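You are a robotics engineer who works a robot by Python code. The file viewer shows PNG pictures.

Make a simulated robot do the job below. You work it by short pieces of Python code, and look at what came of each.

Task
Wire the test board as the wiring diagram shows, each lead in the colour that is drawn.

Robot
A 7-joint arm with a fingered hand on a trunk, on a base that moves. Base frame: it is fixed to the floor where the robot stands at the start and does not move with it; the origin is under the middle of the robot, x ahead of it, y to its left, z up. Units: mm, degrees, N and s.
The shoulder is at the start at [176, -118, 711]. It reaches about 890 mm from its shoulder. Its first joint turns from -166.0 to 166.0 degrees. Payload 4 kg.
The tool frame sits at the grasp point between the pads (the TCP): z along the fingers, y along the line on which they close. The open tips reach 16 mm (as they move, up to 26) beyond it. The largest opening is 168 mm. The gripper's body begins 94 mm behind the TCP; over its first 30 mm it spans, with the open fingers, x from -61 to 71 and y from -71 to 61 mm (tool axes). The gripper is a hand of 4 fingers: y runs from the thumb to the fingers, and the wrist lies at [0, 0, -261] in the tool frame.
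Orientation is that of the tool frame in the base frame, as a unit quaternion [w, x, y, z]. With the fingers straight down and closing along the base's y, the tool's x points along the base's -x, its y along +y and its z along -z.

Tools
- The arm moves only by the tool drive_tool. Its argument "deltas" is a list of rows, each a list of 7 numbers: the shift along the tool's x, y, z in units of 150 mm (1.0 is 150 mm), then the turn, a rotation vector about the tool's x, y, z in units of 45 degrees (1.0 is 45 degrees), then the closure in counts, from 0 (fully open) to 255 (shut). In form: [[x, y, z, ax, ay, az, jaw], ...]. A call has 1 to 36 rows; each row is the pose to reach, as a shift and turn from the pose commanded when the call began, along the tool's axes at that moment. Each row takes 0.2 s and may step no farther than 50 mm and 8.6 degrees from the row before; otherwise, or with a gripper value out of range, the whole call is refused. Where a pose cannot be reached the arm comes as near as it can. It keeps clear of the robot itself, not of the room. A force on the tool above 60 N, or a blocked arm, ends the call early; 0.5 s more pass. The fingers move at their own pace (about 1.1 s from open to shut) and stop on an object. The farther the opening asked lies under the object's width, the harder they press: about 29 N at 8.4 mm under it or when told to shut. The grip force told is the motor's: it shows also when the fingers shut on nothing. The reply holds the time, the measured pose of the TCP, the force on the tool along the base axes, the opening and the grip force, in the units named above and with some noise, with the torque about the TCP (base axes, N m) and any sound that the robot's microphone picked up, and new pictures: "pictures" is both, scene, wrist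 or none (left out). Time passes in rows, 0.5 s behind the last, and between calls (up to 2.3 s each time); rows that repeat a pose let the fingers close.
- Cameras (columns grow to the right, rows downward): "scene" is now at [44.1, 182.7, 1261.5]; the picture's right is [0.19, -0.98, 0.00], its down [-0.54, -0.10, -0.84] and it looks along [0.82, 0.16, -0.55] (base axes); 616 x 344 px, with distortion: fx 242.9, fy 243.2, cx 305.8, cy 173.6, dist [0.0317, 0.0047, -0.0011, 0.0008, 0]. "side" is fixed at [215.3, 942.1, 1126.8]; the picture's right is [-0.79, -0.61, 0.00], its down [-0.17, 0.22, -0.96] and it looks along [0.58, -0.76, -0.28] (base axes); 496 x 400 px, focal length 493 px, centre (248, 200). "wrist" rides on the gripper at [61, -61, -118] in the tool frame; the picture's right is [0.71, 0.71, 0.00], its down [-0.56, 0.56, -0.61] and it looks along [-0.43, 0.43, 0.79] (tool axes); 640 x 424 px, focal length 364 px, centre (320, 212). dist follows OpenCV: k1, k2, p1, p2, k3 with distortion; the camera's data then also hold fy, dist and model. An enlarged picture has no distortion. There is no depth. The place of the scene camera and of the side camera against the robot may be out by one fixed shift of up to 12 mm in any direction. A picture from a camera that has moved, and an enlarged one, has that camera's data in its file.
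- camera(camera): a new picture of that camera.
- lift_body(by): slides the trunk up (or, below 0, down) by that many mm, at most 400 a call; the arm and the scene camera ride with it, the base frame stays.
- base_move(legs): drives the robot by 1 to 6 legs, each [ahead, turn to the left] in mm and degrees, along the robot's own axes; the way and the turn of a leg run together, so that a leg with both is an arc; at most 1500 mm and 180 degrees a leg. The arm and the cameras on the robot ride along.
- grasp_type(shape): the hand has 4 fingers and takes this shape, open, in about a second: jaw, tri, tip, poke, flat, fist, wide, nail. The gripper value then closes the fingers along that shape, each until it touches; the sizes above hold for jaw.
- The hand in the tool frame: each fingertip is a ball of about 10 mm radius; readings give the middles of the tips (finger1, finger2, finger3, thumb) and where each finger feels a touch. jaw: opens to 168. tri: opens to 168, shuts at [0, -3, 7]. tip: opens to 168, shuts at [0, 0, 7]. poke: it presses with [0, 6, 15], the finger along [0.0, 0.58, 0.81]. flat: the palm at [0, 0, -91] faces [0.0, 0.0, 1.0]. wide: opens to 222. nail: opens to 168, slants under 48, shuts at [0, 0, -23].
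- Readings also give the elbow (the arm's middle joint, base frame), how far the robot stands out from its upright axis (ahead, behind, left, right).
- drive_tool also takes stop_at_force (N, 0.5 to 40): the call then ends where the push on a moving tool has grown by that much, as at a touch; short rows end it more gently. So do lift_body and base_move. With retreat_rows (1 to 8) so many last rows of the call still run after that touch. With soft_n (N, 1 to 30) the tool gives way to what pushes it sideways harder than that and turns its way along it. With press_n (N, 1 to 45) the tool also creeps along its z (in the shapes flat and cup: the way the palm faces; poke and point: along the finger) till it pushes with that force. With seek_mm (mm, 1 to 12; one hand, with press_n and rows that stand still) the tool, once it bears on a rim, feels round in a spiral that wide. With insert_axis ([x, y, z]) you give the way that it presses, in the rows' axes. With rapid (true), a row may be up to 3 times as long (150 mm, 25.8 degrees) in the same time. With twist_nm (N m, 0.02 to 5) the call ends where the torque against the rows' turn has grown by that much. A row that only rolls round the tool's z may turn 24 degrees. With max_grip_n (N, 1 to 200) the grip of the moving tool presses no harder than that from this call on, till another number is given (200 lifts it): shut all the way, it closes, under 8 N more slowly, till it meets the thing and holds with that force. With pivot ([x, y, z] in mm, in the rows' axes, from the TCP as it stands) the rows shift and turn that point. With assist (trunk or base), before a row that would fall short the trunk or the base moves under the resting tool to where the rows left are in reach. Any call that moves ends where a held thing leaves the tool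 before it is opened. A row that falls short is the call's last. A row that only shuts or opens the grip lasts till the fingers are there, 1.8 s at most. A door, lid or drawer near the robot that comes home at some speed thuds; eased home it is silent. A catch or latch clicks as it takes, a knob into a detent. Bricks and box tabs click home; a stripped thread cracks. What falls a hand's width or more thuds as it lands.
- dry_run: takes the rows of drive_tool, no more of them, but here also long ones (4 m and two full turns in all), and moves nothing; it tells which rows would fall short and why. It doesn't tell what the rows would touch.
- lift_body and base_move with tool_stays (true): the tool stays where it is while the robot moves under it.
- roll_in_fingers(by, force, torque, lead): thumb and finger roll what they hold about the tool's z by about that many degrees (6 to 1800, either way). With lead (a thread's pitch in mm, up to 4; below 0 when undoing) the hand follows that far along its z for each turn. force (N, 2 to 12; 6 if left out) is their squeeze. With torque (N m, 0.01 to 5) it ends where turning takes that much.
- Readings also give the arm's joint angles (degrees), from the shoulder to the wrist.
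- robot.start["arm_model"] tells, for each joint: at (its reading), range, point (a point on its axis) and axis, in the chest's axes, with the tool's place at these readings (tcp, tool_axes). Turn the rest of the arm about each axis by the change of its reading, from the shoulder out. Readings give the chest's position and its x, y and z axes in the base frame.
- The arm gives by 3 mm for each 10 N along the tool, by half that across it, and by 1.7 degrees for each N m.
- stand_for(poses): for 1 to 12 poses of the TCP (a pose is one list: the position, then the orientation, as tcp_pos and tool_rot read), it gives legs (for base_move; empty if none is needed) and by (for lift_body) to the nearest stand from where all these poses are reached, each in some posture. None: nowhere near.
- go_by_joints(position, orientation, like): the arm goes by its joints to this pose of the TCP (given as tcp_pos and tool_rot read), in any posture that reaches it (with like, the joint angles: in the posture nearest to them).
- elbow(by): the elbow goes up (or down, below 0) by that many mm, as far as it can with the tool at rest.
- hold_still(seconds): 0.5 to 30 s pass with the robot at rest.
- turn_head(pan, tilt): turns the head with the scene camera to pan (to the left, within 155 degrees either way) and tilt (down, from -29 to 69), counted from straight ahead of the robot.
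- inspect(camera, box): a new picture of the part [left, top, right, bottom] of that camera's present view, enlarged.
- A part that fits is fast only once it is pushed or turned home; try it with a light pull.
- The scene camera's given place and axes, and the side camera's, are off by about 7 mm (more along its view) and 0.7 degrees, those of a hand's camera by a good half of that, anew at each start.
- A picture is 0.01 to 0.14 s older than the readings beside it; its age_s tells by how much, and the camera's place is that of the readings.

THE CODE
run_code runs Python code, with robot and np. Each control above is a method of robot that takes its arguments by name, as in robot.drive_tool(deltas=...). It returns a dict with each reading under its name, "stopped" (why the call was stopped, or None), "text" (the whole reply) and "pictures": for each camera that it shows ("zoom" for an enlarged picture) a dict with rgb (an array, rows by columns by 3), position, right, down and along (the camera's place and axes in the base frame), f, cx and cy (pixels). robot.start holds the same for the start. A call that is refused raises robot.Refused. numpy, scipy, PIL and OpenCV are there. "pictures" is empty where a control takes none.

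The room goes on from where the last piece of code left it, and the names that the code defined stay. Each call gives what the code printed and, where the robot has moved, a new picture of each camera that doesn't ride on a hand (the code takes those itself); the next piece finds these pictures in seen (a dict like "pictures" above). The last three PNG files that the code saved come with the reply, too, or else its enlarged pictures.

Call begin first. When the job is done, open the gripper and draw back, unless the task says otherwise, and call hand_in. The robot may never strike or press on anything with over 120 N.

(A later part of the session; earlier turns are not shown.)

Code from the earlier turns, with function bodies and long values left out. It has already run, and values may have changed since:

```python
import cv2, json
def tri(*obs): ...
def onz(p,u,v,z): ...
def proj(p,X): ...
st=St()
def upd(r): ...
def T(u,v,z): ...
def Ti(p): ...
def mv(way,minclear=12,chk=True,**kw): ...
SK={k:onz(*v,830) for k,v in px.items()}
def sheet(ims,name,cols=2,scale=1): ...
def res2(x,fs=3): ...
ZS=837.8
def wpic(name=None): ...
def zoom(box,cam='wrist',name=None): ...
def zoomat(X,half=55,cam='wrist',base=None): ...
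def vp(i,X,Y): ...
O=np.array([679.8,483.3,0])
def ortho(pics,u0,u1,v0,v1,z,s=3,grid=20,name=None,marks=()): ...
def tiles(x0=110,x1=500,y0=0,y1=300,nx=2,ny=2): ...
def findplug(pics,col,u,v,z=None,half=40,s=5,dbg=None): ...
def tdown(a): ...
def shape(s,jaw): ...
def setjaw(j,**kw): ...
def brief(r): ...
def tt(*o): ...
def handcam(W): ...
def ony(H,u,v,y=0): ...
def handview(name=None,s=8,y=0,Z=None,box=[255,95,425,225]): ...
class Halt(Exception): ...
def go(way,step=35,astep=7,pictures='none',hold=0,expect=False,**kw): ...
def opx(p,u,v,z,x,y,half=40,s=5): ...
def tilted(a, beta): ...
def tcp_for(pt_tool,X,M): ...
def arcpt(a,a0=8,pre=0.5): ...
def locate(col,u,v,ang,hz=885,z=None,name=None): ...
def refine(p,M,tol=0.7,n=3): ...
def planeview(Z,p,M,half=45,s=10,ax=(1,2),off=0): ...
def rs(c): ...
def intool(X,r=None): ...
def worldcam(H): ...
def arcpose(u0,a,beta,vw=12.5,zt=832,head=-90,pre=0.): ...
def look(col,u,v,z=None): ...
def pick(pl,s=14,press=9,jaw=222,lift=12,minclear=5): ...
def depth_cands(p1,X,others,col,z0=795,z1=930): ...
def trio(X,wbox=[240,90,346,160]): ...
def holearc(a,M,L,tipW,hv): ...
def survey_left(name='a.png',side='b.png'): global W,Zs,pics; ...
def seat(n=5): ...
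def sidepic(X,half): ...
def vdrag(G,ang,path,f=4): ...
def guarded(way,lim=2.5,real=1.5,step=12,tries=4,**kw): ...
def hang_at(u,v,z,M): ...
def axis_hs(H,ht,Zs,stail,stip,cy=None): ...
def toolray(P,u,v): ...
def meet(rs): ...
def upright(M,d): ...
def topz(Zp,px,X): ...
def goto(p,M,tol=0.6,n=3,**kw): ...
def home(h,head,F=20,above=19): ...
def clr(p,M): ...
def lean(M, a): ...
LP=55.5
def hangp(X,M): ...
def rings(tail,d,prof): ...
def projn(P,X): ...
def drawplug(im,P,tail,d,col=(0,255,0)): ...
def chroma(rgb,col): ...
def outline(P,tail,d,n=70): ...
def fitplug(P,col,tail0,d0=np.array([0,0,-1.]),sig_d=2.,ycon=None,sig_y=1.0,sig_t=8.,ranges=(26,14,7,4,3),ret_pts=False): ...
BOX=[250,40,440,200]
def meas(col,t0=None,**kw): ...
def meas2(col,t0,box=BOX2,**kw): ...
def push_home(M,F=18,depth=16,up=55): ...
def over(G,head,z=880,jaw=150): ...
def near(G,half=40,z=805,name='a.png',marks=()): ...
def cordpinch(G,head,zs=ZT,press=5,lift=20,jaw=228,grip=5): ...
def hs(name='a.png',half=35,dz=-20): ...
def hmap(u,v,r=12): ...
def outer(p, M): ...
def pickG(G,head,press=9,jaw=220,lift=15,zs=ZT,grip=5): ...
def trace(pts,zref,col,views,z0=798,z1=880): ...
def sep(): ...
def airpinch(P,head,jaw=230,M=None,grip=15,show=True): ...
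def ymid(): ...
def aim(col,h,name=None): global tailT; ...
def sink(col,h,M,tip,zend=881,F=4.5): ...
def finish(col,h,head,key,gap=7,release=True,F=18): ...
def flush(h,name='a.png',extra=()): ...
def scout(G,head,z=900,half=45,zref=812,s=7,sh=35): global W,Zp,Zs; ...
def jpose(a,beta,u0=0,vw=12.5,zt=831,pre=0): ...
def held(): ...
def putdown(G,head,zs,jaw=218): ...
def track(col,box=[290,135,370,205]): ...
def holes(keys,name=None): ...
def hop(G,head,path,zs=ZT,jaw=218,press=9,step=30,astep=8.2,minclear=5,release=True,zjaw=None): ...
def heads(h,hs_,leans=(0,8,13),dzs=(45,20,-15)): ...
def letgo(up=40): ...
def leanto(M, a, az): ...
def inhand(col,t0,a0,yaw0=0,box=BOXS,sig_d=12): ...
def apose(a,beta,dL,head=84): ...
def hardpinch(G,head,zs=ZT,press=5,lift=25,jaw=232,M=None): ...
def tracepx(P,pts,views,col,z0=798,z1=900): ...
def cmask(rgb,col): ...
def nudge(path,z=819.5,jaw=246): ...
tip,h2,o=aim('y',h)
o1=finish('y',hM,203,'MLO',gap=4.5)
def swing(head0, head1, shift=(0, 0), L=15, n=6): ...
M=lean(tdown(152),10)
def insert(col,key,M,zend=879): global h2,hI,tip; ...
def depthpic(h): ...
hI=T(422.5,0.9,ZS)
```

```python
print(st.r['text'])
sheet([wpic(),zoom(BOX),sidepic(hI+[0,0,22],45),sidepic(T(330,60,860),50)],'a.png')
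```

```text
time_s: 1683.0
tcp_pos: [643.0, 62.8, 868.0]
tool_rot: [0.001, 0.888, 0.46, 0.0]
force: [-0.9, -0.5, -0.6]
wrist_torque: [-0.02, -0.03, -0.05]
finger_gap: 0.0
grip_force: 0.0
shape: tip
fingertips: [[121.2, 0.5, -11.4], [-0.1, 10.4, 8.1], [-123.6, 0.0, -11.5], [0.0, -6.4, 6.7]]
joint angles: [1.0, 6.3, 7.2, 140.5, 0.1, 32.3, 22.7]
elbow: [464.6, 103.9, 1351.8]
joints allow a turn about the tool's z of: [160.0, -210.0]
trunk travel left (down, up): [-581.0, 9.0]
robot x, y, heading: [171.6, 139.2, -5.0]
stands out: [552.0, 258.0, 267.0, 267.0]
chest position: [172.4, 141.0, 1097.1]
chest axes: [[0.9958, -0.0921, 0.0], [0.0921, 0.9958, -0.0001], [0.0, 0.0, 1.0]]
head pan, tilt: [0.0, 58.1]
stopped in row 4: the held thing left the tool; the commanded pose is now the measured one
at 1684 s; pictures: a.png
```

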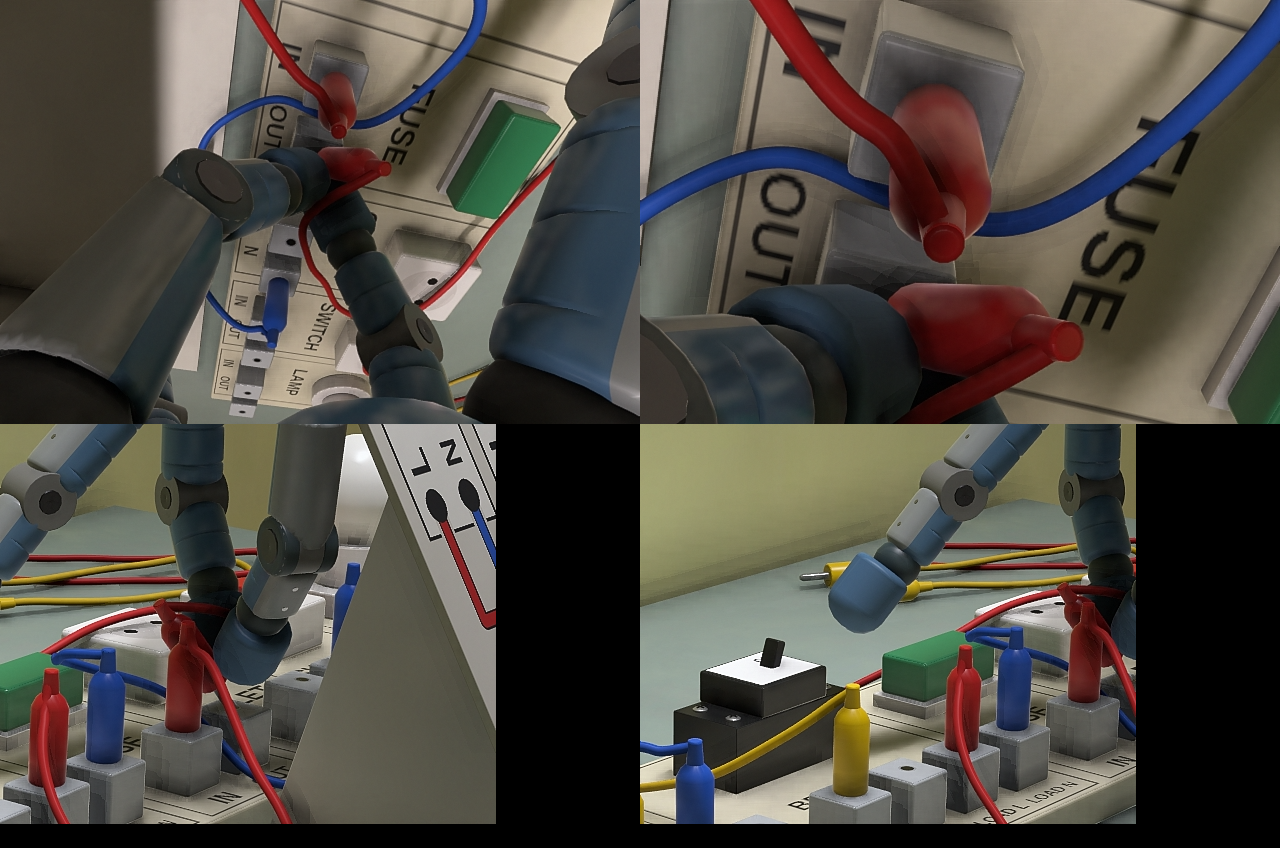

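```python
Z=zoom([280,120,410,230]);Hw=worldcam(handcam(Z));Zs=sidepic(hI+[0,0,28],24)
g=lambda P:np.clip((P['rgb']/255.)**0.6*255,0,255).astype(np.uint8)
a,b=g(Z),g(Zs)
for P,im in((Hw,a),(Zs,b)):
    c=proj(P,hI);cv2.circle(im,(int(c[0]),int(c[1])),3,(0,255,0),-1)
sheet([a,b],'a.png')
```

```text
at 1684 s; pictures: a.png
```

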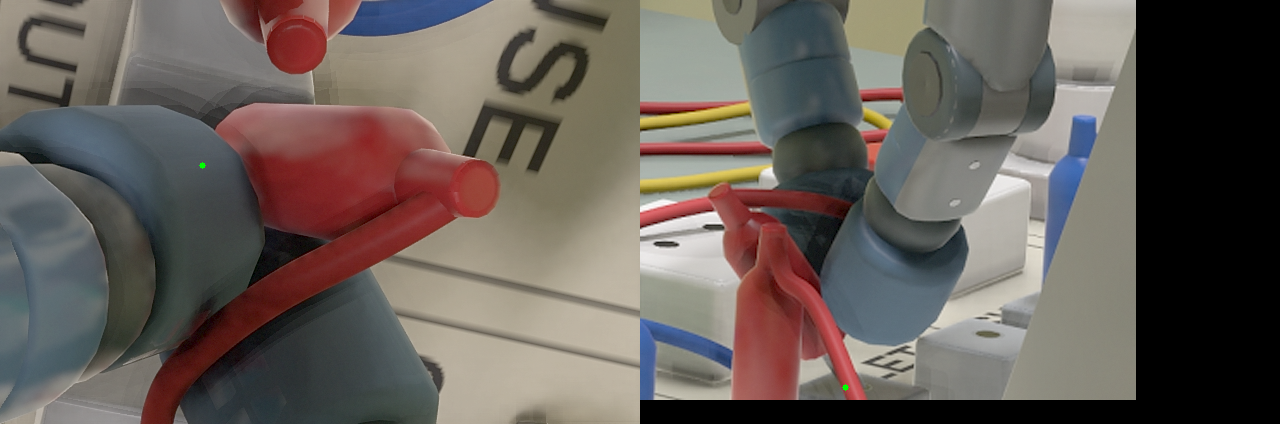

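```python
X,e=tri((Hw,476,187),(Zs,80,190));print(Ti(X),e,intool(X),np.linalg.norm(X-hI))
tracepx(Hw,[(430,215),(380,240),(330,263),(280,288),(230,322),(180,370),(160,410)],[Zs],'r',850,900)
for px in [(430,215),(380,240),(330,263),(280,288),(230,322),(180,370)]:
    print(px,[intool(onz(Hw,*px,z)).round(1).tolist() for z in (874,880)])
```

```text
[395.1  16.4 881. ] [1.2, 1.2] [ 31.6   0.6 -13. ] 53.44411653485463
(430, 215) [[402.7, 17.5, 872.5], [392.5, 11.6, 890.5]]
(380, 240) [[412.3, 16.9, 862.5], [402.8, 12.2, 878.5], [395.8, 8.8, 890.2]]
(330, 263) [[417.0, 13.2, 861.2], [406.1, 8.7, 878.5]]
(280, 288) [[426.8, 11.0, 853.0], [422.9, 9.7, 858.8], [410.3, 5.4, 877.8]]
(230, 322) [[415.2, 2.1, 877.5]]
(180, 370) []
(160, 410) [[420.4, -2.9, 885.5], [415.7, -3.8, 891.2]]
(430, 215) [[26.1, 4.5, -6.0], [28.0, 1.1, -12.0]]
(380, 240) [[21.2, 3.3, -6.0], [23.4, 0.0, -12.0]]
(330, 263) [[16.3, 2.0, -6.0], [18.8, -1.3, -12.0]]
(280, 288) [[11.2, 0.7, -6.0], [14.0, -2.4, -12.0]]
(230, 322) [[5.2, 0.2, -6.0], [8.3, -2.9, -12.0]]
(180, 370) [[-2.3, 0.9, -6.0], [1.2, -2.3, -12.0]]
at 1684 s; pictures: none, as the robot has not moved
```

```python
M=tdown(150);xh=M[:,0];p0=st.p.copy();print(st.jaw);ims=[]
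for dx,dz in ((10,6),(20,10)):
    r=go([(p0-xh*dx+[0,0,dz],M)],step=2.5,hold=1);brief(r);ims+=[zoom([270,100,420,240]),sidepic(hI+[0,0,28],30)]
sheet(ims,'a.png')
```

```text
255
t 1685.3 tcp [430.7  -5.5 874.1] F [0.4, 0.0, 0.4] gap 0.0 grip 20.1 tips [0.9, 8.9, 9.3] [-0.5, -3.4, 6.9] touch None 
t 1687.0 tcp [441.4  -8.5 878.5] F [0.5, 0.9, -0.9] gap 0.0 grip 26.3 tips [0.9, 8.9, 9.3] [-0.2, -3.6, 6.9] touch None
at 1687 s; pictures: scene, side, a.png
```

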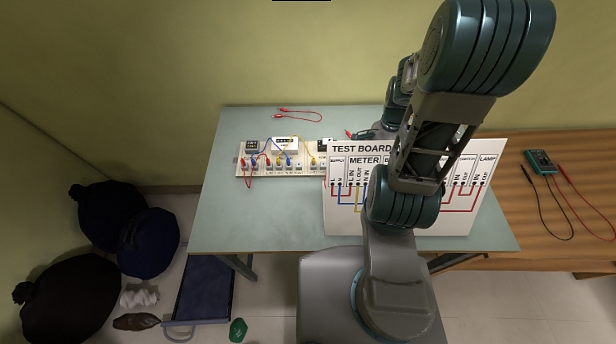

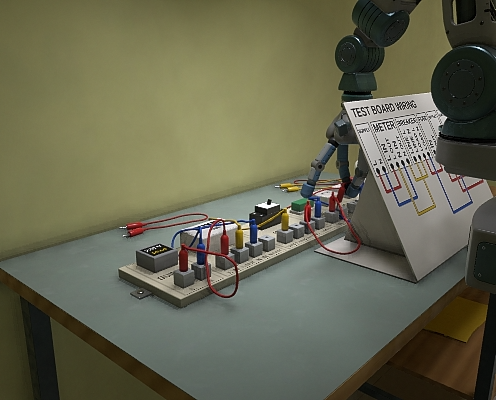

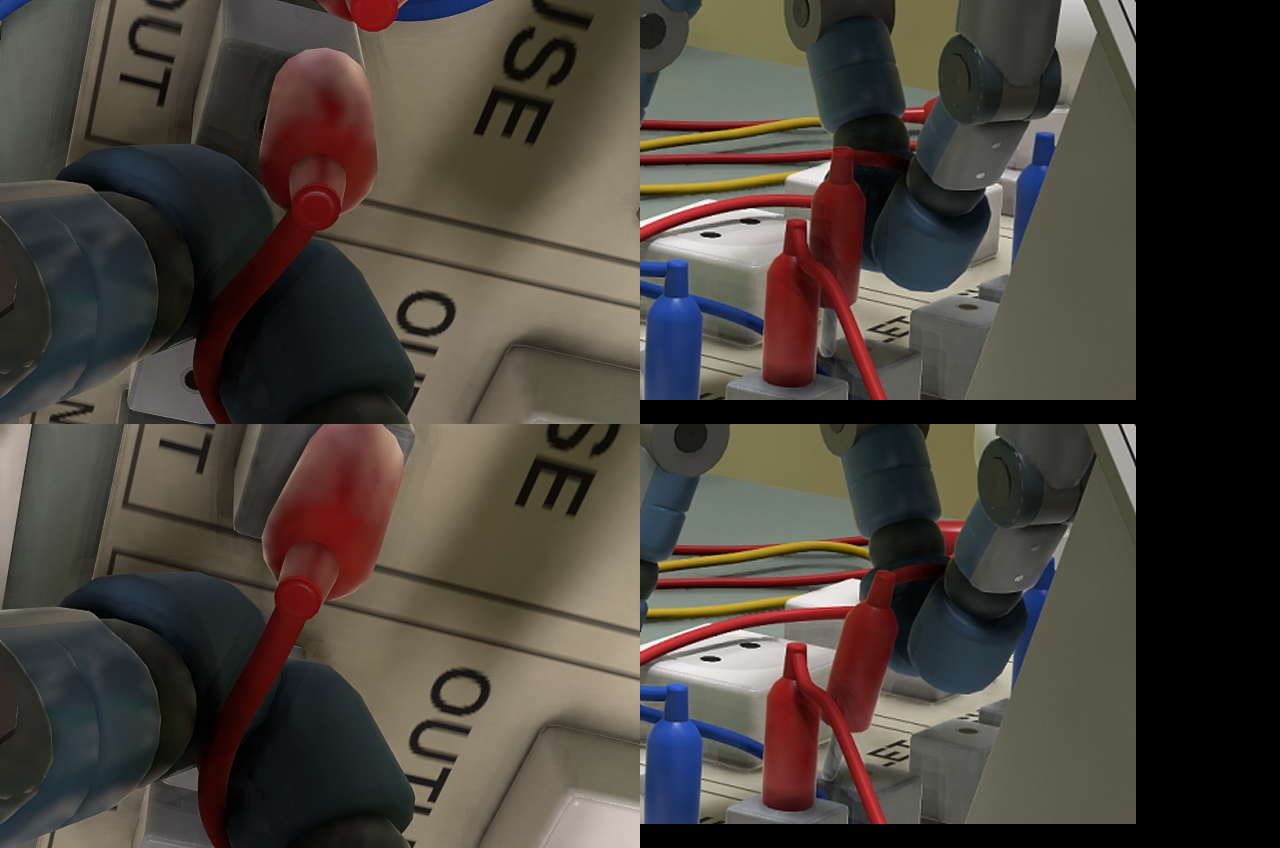

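```python
p0=st.p.copy();ims=[]
for dx,dz in ((-3,6),(-4,12)):
    r=go([(p0-xh*dx+[0,0,dz],M)],step=2,hold=2);brief(r);Z=zoom([270,90,420,230]);Zs=sidepic(hI+[0,0,28],30);ims+=[Z,Zs]
sheet(ims,'a.png')
```

```text
t 1688.2 tcp [437.5  -9.1 884.4] F [-0.49, 0.47, 0.13] gap 0.0 grip 25.9 tips [0.9, 8.9, 9.3] [-0.2, -3.6, 6.9] touch None 
t 1689.5 tcp [438.1  -5.1 890.3] F [-0.16, 0.13, -0.09] gap 0.0 grip 26.1 tips [0.9, 8.9, 9.3] [-0.2, -3.6, 6.9] touch None
at 1690 s; pictures: scene, side, a.png
```

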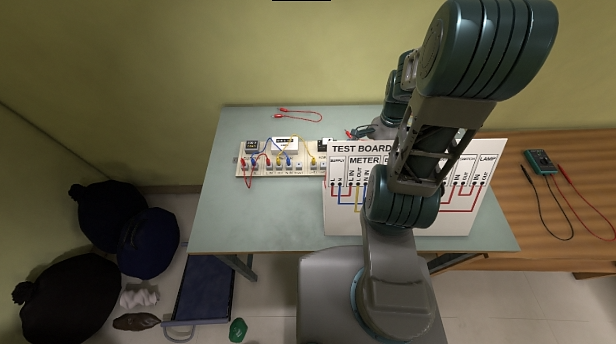

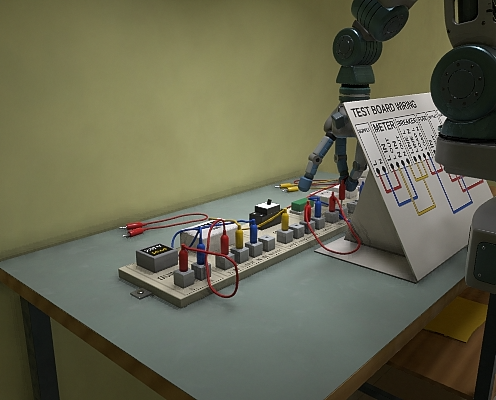

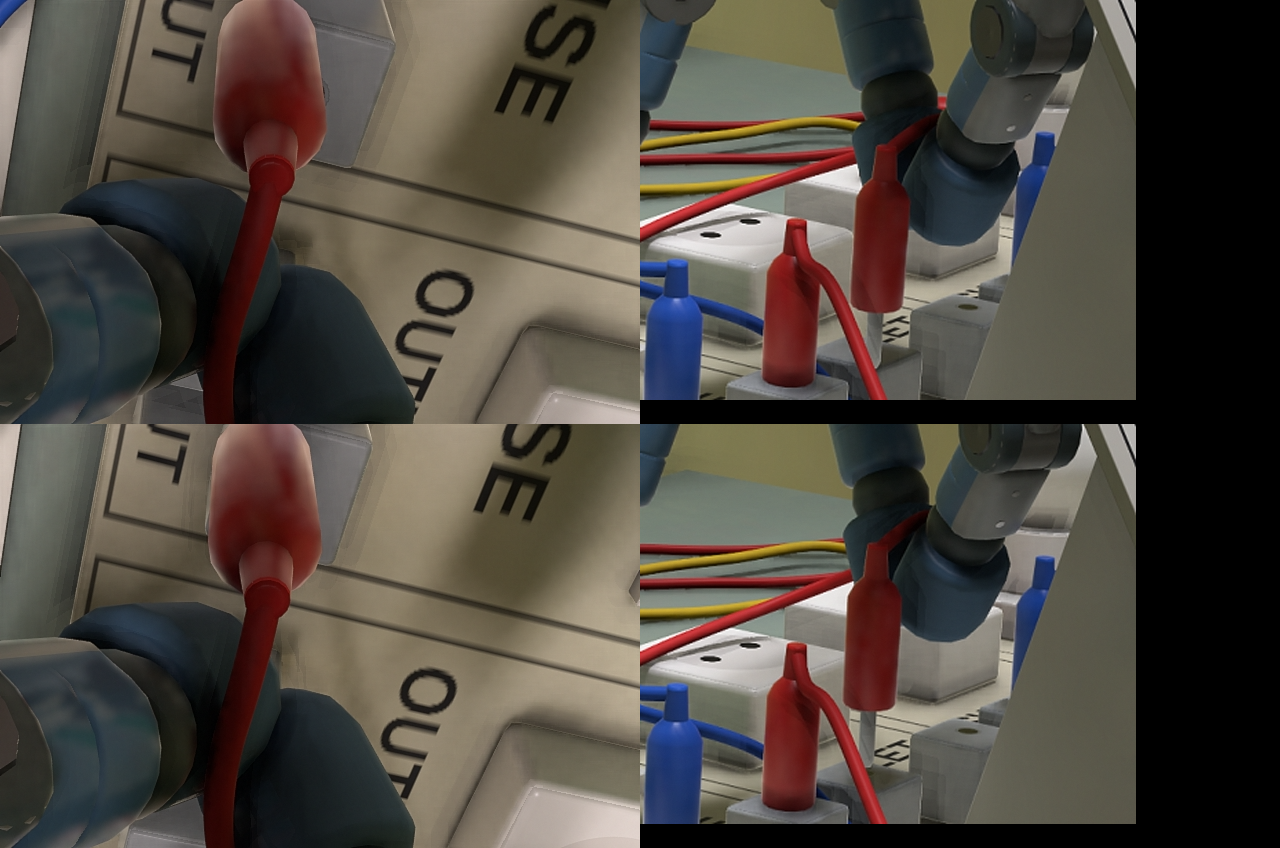

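```python
Hw=worldcam(handcam(Z));X,e=tri((Hw,267,174),(Zs,238,121));print(Ti(X),e,intool(X))
Z=zoom([255,40,395,180]);Hw=worldcam(handcam(Z));im=g(Z)
t,d,inf=fitplug(Hw,'r',X,sig_t=1.5);print(Ti(t),Ti(O+d),Ti(t+d*LP),inf['n'],inf['med'])
s_=Zs['rgb'].copy()
for P_,im_ in ((Hw,im),(Zs,s_)):
    for Y,c in ((hI,(0,255,0)),(t+d*LP,(255,255,0))):
        q=proj(P_,Y);cv2.circle(im_,(int(q[0]),int(q[1])),2,c,-1)
sheet([drawplug(im,Hw,t,d),s_],'a.png')
```

```text
[410.5  -7.8 899.7] [1.3, 1.3] [ 22.5 -16.2  -9.4]
[409.9  -6.5 898.5] [ 0. -0. -1.] [410.8  -6.5 843. ] 65 0.06
at 1690 s; pictures: a.png
```

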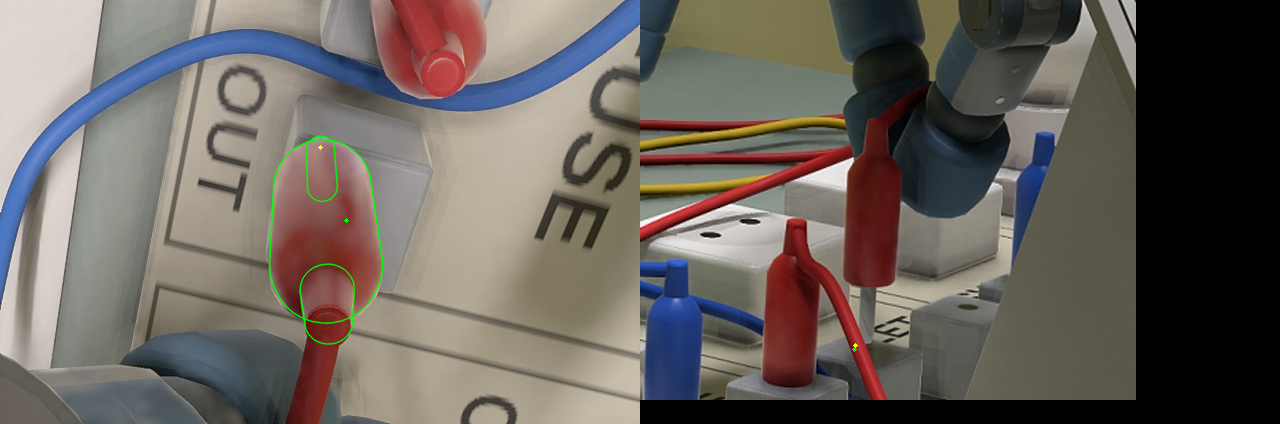

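```python
Xf,e=tri((Hw,443,73),(Zs,156,221));print('FI top',Ti(Xf),e,Ti(onz(Hw,443,73,877.5)))
goto(st.p+(T(422.5,0.9,0)-T(411,-7.2,0))+[0,0,1.5],M,step=2.5);upd(robot.hold_still(seconds=1.0));brief(st.r)
Z=zoom([255,40,395,180]);Hw=worldcam(handcam(Z));im=g(Z);Zs=sidepic(hI+[0,0,28],30)
t,d,inf=fitplug(Hw,'r',st.p+st.R@np.array([23,-15.5,-8.5]),sig_t=1.5);print(Ti(t),(Ti(O+d*100)).round(1),Ti(t+d*LP),inf['n'],inf['med'])
s_=Zs['rgb'].copy()
for P_,im_ in ((Hw,im),(Zs,s_)):
    for Y,c in ((hI,(0,255,0)),(t+d*LP,(255,255,0)),(t,(0,255,255))):
        q=proj(P_,Y);cv2.circle(im_,(int(q[0]),int(q[1])),2,c,-1)
sheet([drawplug(im,Hw,t,d),s_],'a.png')
```

```text
FI top [388.6  -0.2 877.9] [1.1, 1.1] [388.1   0.8 877.5]
t 1692.9 tcp [449.7   3.  891.8] F [0.2, 0.46, -0.34] gap 0.0 grip 26.7 tips [0.9, 8.9, 9.3] [-0.2, -3.6, 6.9] touch None 
[422.    1.4 899.3] [   0.8   -0.3 -100. ] [422.4   1.3 843.8] 66 0.07
at 1693 s; pictures: scene, side, a.png
```

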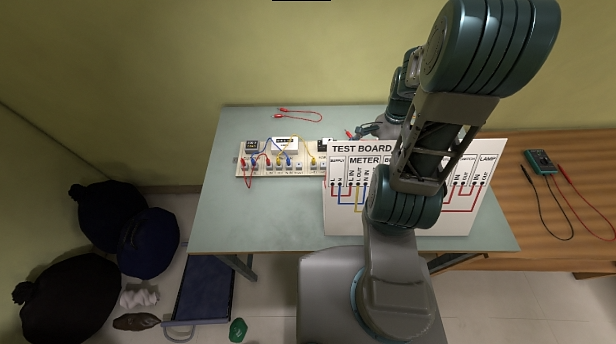

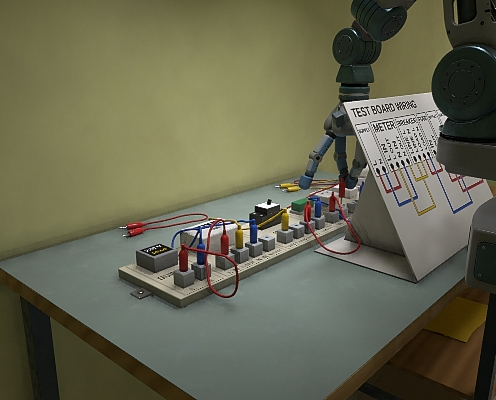

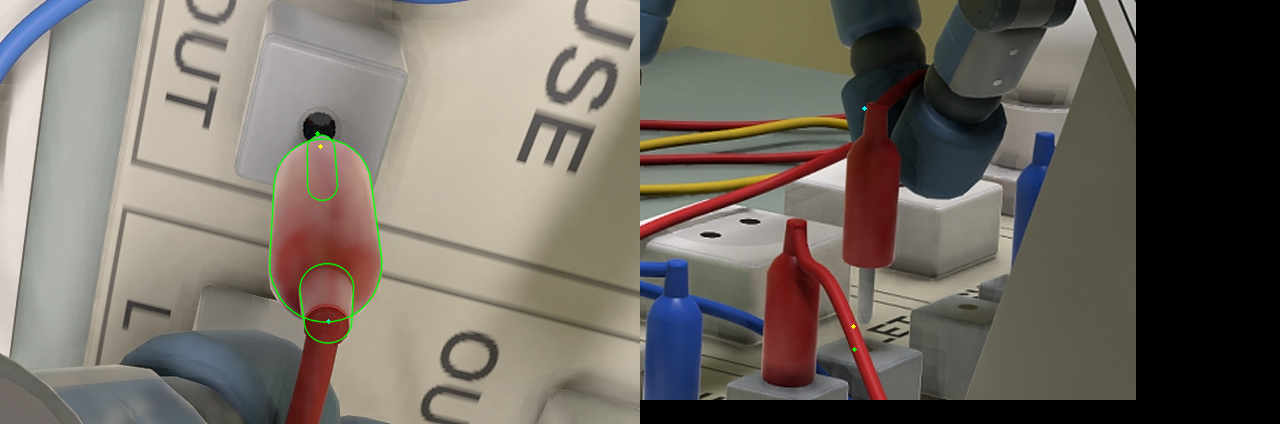

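```python
hI=onz(Hw,319,127.5,ZS);print(Ti(hI));e=hI-(t+d*LP);e[2]=0;p=st.p+e
goto(p-[0,0,3],M,step=2);ims=[]
for dz in (10,17):
    r=go([(p-[0,0,dz],M)],step=1.2,hold=2);brief(r);Z=zoom([255,40,395,180]);Zs=sidepic(hI+[0,0,28],30);ims+=[Z,Zs]
sheet(ims,'a.png')
```

```text
[421.7   0.8 837.8]
t 1697.9 tcp [450.5   3.6 882.4] F [-0.1, -0.64, -0.24] gap 0.0 grip 27.0 tips [0.9, 8.9, 9.3] [-0.2, -3.6, 6.9] touch None 
t 1700.5 tcp [448.6   2.9 874. ] F [0.01, 0.15, -0.01] gap 0.0 grip 25.8 tips [0.9, 8.9, 9.3] [-0.2, -3.6, 6.9] touch None
at 1701 s; pictures: scene, side, a.png
```

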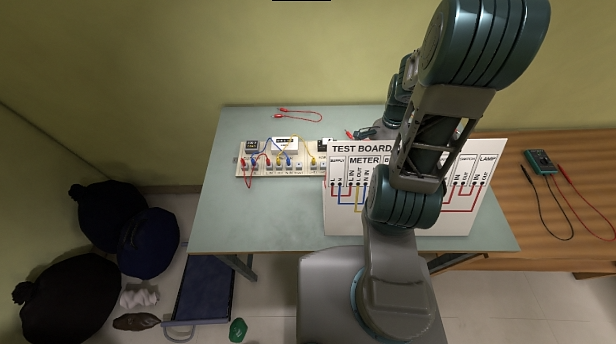

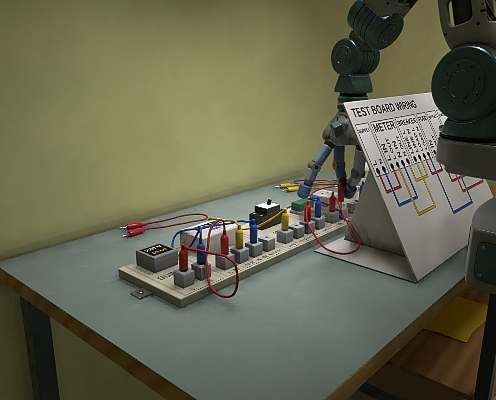

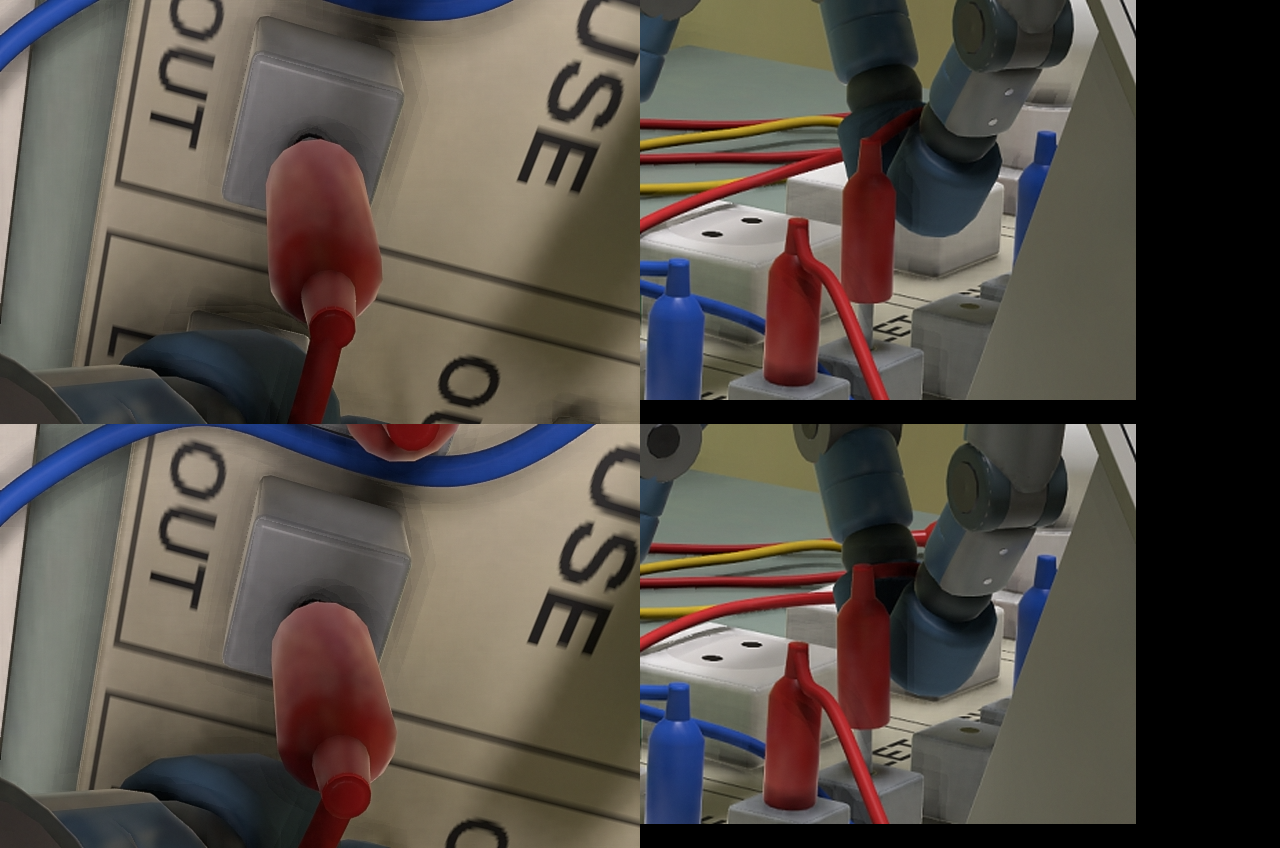

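```python
yh=M[:,1];p0=st.p.copy();ims=[]
r=go([(p0-[0,0,3],M,255),(p0-[0,0,3]-yh*2,M,240),(p0-[0,0,3]-yh*6,M,226)],step=1.5,hold=1,max_grip_n=200);brief(r);ims+=[zoom([250,70,410,230]),sidepic(hI+[0,0,28],30)]
r=go([(p0-[0,0,3]-yh*14,M,212)],step=1.5,hold=1);brief(r);ims+=[zoom([250,70,410,230]),sidepic(hI+[0,0,28],30)]
sheet(ims,'a.png')
```

```text
t 1702.3 tcp [445.7  -0.7 869.7] F [0.1, -0.1, -0.3] gap 19.9 grip 0.1 tips [0.0, 18.8, 6.4] [0.0, -19.3, 7.4] touch None 
t 1704.0 tcp [441.5 -11.6 873.5] F [1.0, 0.8, -0.4] gap 29.0 grip 0.1 tips [0.2, 24.8, 6.1] [-0.5, -24.5, 7.1] touch None
at 1704 s; pictures: scene, side, a.png
```

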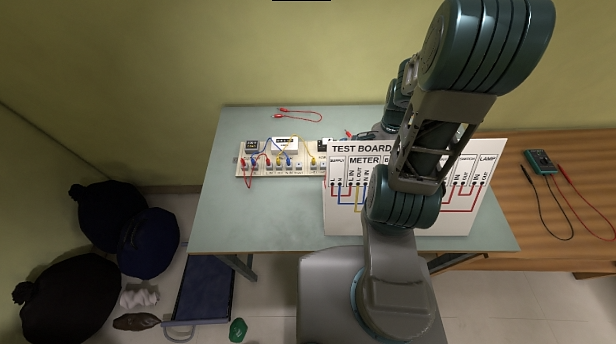

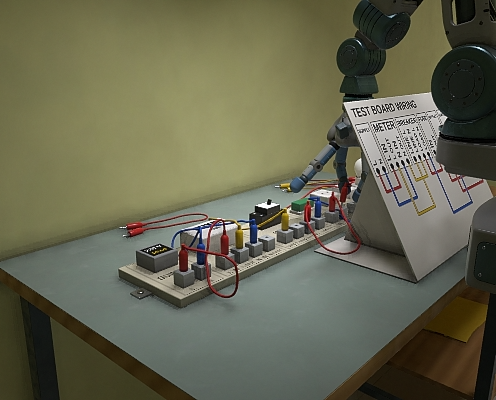

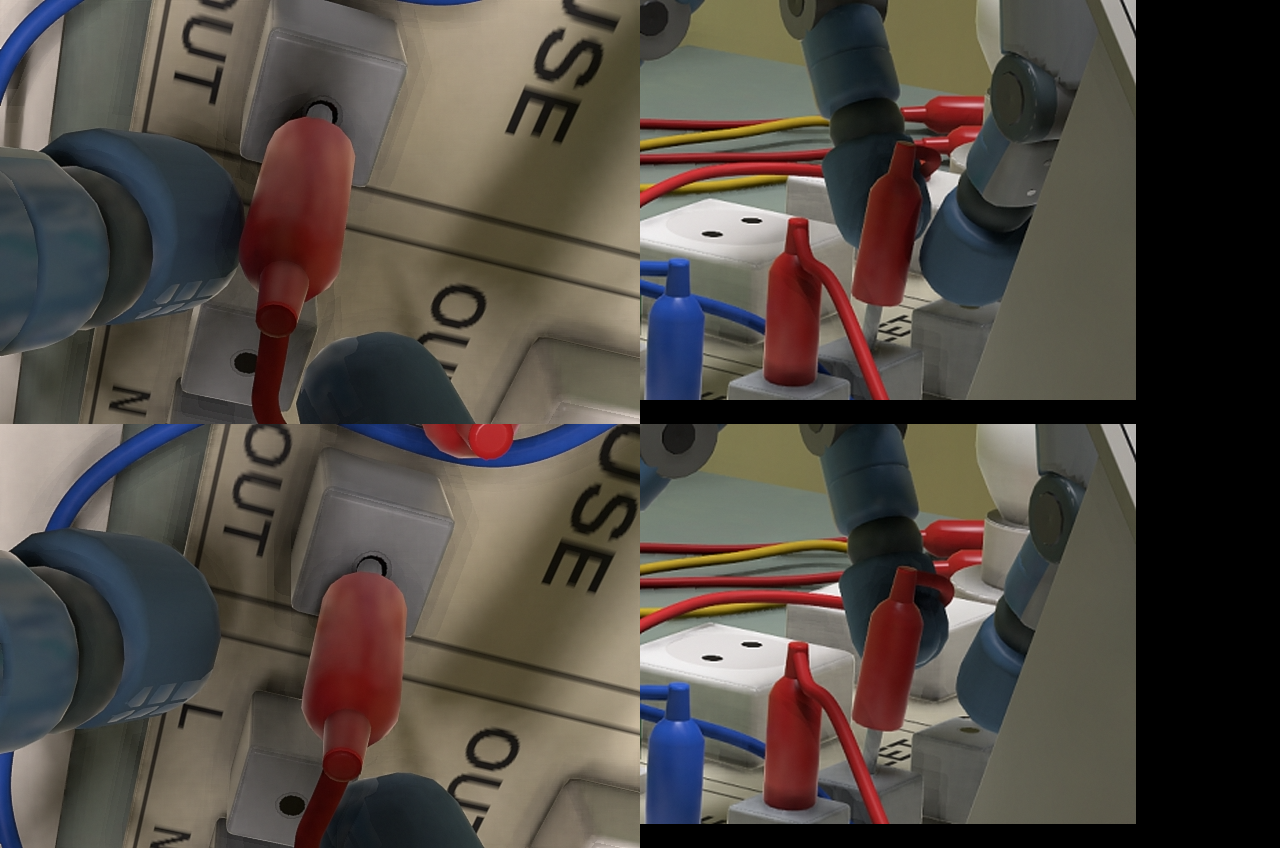

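```python
def fitpin(col,h,depth=4.8,box=[250,80,420,240],d0=None):
    # plug whose pin sits in hole h: fit lean and depth only
    Z=zoom(box);Hw=worldcam(handcam(Z));C=chroma(Hw['rgb'],col);best=None
    def pose(x):
        d=np.array([x[0],x[1],-1.]);d/=np.linalg.norm(d);return h-d*(LP-x[2])+np.array([x[3],x[4],0]),d
    def score(x):
        q,nr,sq,_=outline(Hw,*pose(x));f=lambda s:cv2.remap(C,(q[:,0]+nr[:,0]*s-.5).astype(np.float32)[None],(q[:,1]+nr[:,1]*s-.5).astype(np.float32)[None],cv2.INTER_LINEAR,borderMode=cv2.BORDER_REPLICATE)[0]
        return np.clip(f(-4)-f(4),-0.1,0.15)[sq>9.5].mean()
    for a in np.arange(-.27,.28,.03):
        for b in np.arange(-.27,.28,.03):
            s=score([a,b,depth,0,0])
            if best is None or s>best[0]: best=(s,[a,b,depth,0,0])
    t,d=pose(best[1]);t2,d2,inf=fitplug(Hw,col,t,d0=d,sig_d=1.5,sig_t=0.7,ranges=(10,6,4,3))
    print('tail',Ti(t2),'lean',(-Ti(O+d2*57.3))[:2].round(1),'at block',Ti(t2+d2*((ZS-t2[2])/d2[2])),inf['n'],inf['med'])
    return t2,d2,drawplug(g(Z),Hw,t2,d2)
def axis_at(t,d,z): return t+d*((z-t[2])/d[2])
ims=[]
for k in range(3):
    t,d,o=fitpin('r',hI);ims.append(o);q=axis_at(t,d,862);p=tcp_for([0,0,6],q,M);print('axis in tool',intool(q))
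    if k==2: break
    goto(st.p+(p-st.p)*(0.6 if k==0 else 1),M,step=2,tol=1)
sheet(ims+[sidepic(hI+[0,0,28],30)],'a.png')
```

```text
tail [431.3  -4.5 885.9] lean [ 9.6 -5.3] at block [423.1  -0.1 837.8] 68 0.16
axis in tool [16.9  0.9 11.6]
tail [433.2  -3.9 885.4] lean [11.4 -5. ] at block [423.5   0.4 837.8] 64 0.14
axis in tool [5.7 1.5 8.3]
tail [429.9  -4.5 886.6] lean [ 8. -6.] at block [423.    0.7 837.8] 65 0.2
axis in tool [ 1.8 -1.2  5.4]
at 1709 s; pictures: scene, side, a.png
```

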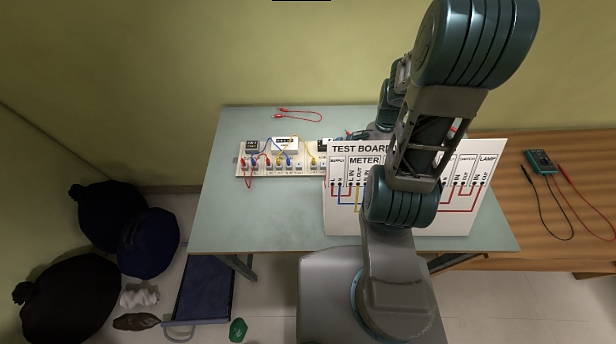

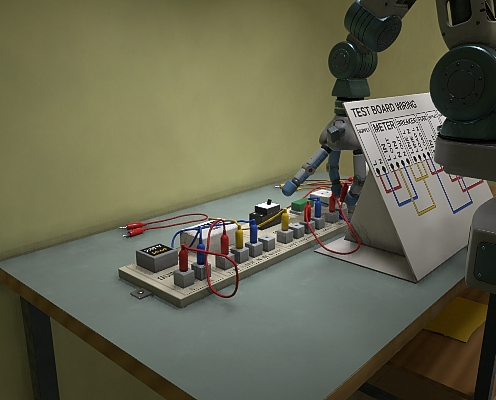

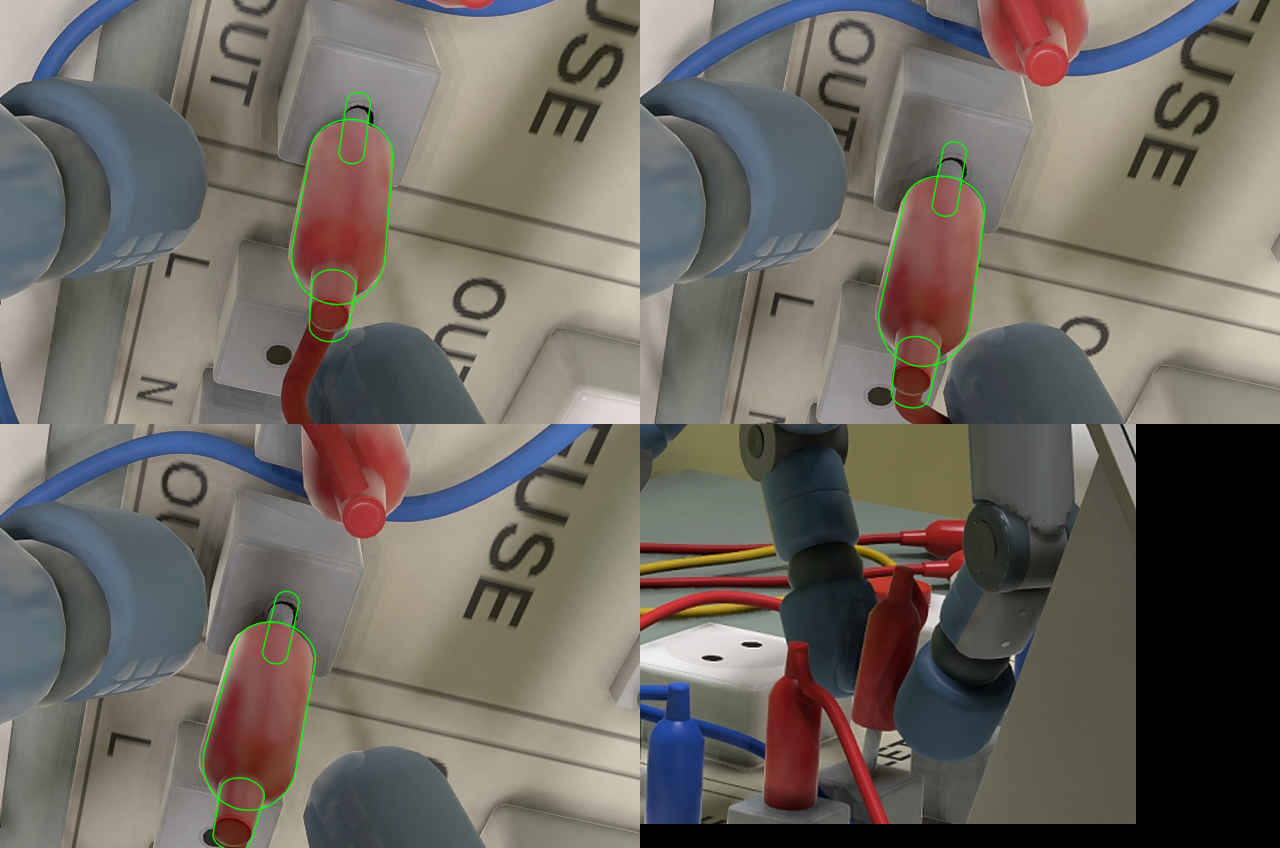

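```python
goto(st.p+st.R@np.array([1.8,-1.0,0]),M,step=2,tol=0.7)
setjaw(226,max_grip_n=200,n=2)
t,d,o=fitpin('r',hI,box=[240,100,410,260]);q=axis_at(t,d,st.p[2]-6);print('axis in tool',intool(q))
if abs(intool(q)[0])<1.5:
    r=setjaw(255,max_grip_n=4,n=5);brief(r)
sheet([o,zoom([240,100,410,260]),sidepic(hI+[0,0,28],30)],'a.png')
```

```text
tail [429.1   0.5 886.9] lean [ 6.6 -1.4] at block [423.5   1.7 837.8] 63 0.25
axis in tool [1.8 2.1 6. ]
at 1713 s; pictures: scene, side, a.png
```

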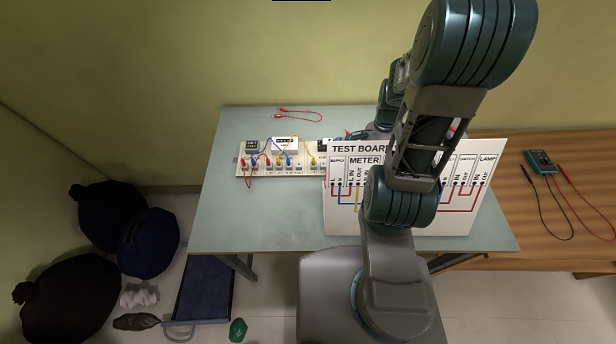

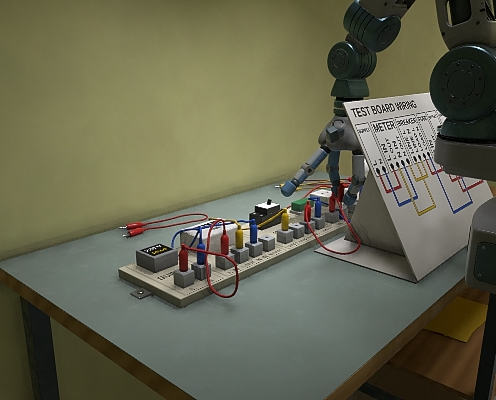

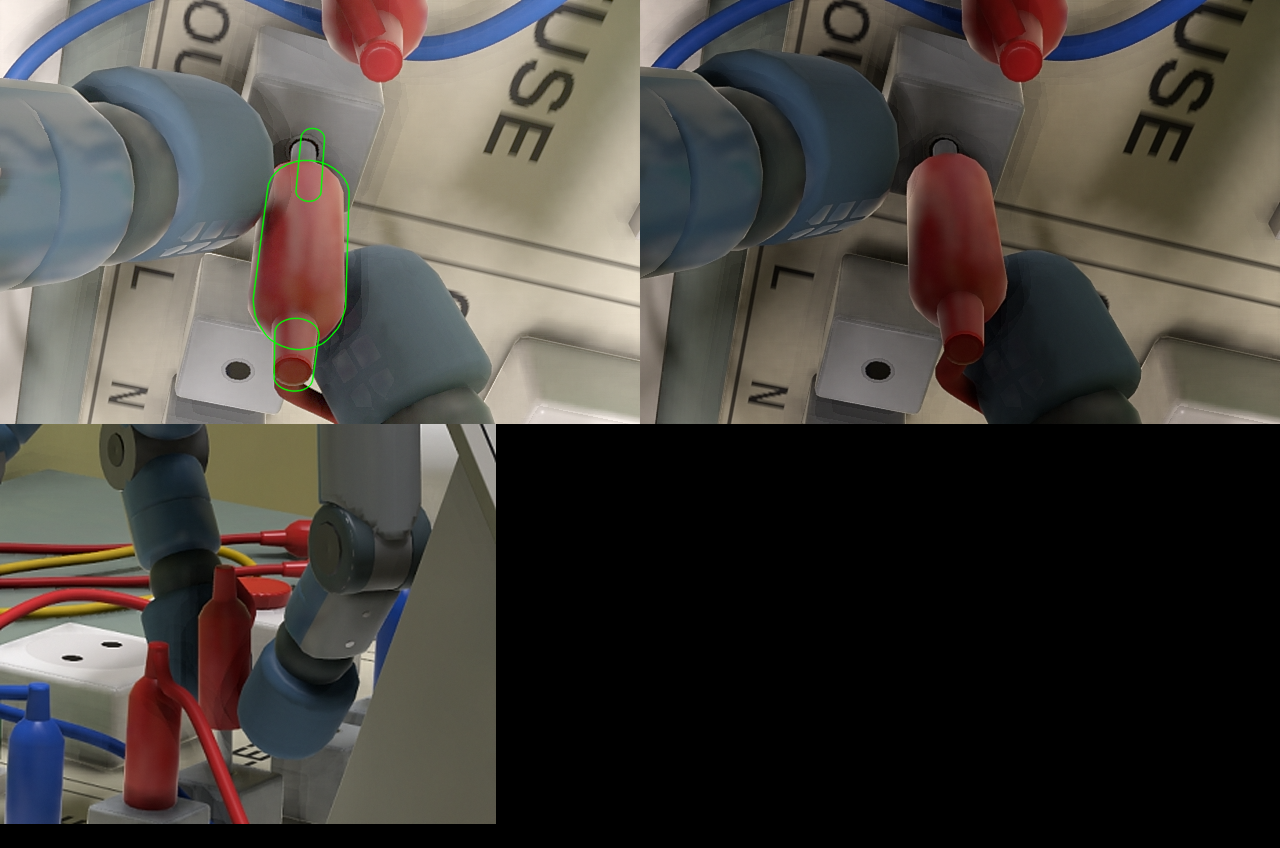

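```python
B3=[240,100,410,260];ims=[]
for k in range(3):
    upd(robot.hold_still(seconds=0.6))
    t,d,o=fitpin('r',hI,box=B3);q=axis_at(t,d,st.p[2]-6);e=intool(q);print('axis in tool',e,st.r['fingertips'][1],st.r['fingertips'][3]);ims.append(o)
    if abs(e[0]+0.3)<1.0 and abs(e[1])<1.5 or k==2: break
    goto(st.p+st.R@np.array([e[0]+0.6,e[1],0]),M,step=1.5,tol=0.7,n=1)
sheet(ims+[sidepic(hI+[0,0,28],30)],'a.png')
```

```text
tail [424.2   4.1 887.7] lean [1.9 3.7] at block [422.6   0.9 837.8] 61 0.17
axis in tool [4.9 1.8 6. ] [0.3, 18.5, 6.7] [0.0, -19.3, 7.3]
tail [421.1   6.6 887.5] lean [-0.8  6.7] at block [421.8   0.7 837.8] 59 0.23
axis in tool [ 1.4 -0.2  6. ] [0.3, 18.5, 6.7] [0.0, -19.3, 7.3]
tail [421.5   5.5 887.6] lean [-1.8  4.5] at block [423.    1.5 837.8] 63 0.24
axis in tool [-1.2  0.2  6. ] [0.3, 18.5, 6.7] [0.0, -19.3, 7.3]
at 1718 s; pictures: scene, side, a.png
```

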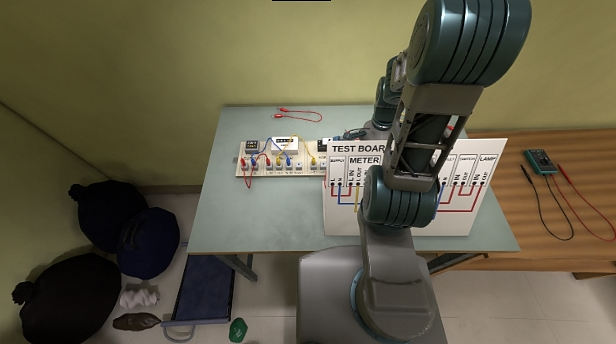

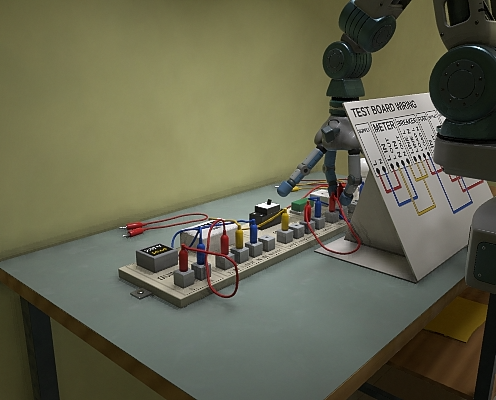

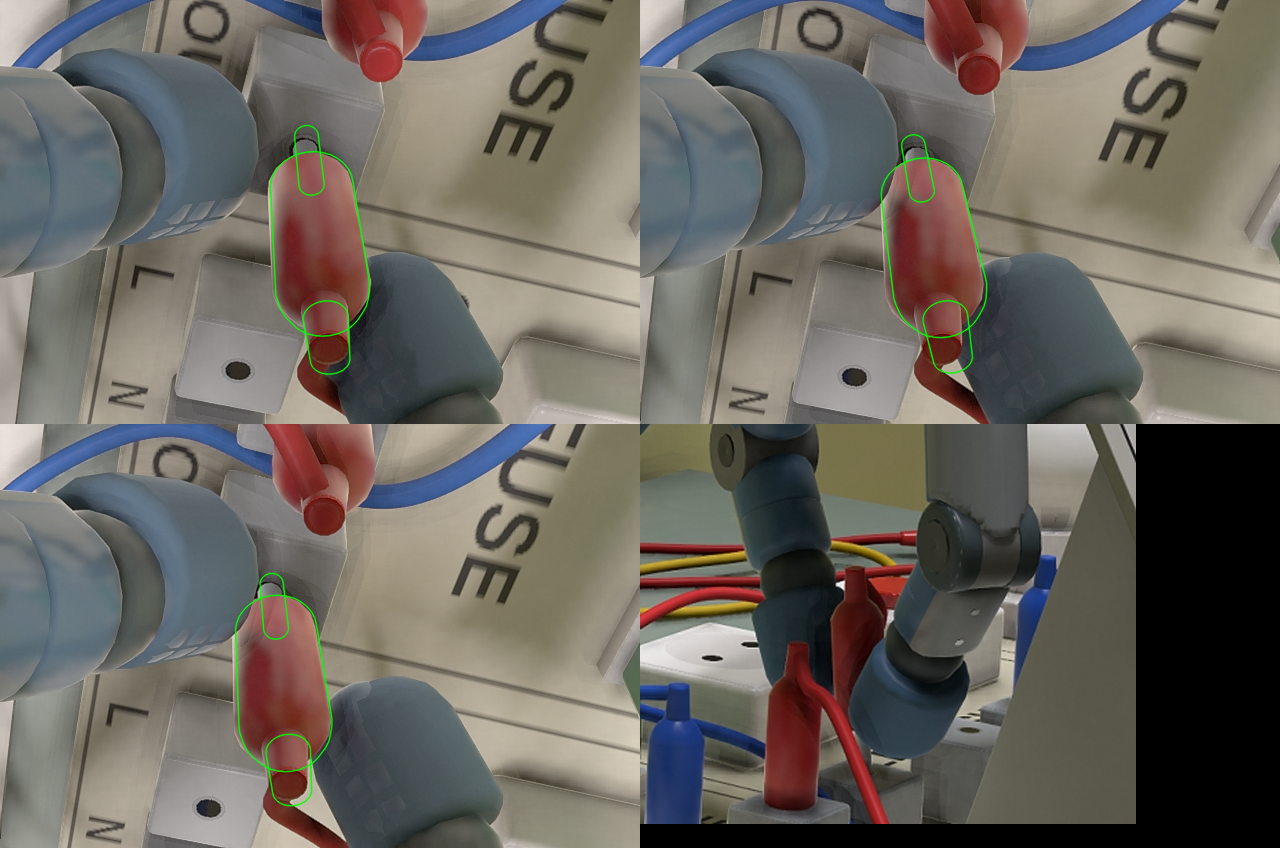

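```python
r=setjaw(255,max_grip_n=5,n=5);brief(r);seat(1)
t,d,o=fitpin('r',hI,box=B3);print(intool(axis_at(t,d,st.p[2]-6)))
sheet([o,sidepic(hI+[0,0,28],30)],'a.png')
```

```text
t 1719.6 tcp [421.2   3.8 867.3] F [0.02, 0.05, 0.29] gap 10.0 grip 5.7 tips [0.8, 14.0, 5.9] [0.1, -12.7, 6.1] touch [None, [1.0, 7.2, 5.2], None, [-1.2, -6.7, 6.6]] 
contact [0. 0. 6.] tips [0.5 0.7 6. ] rel [-0.5 -0.7  0. ] grip 4.7 F [-0.36, 0.55, 0.62]
tail [425.3  10.2 886.5] lean [2.1 9.7] at block [423.5   1.9 837.8] 52 0.22
[-1.7  3.6  6. ]
at 1720 s; pictures: scene, side, a.png
```

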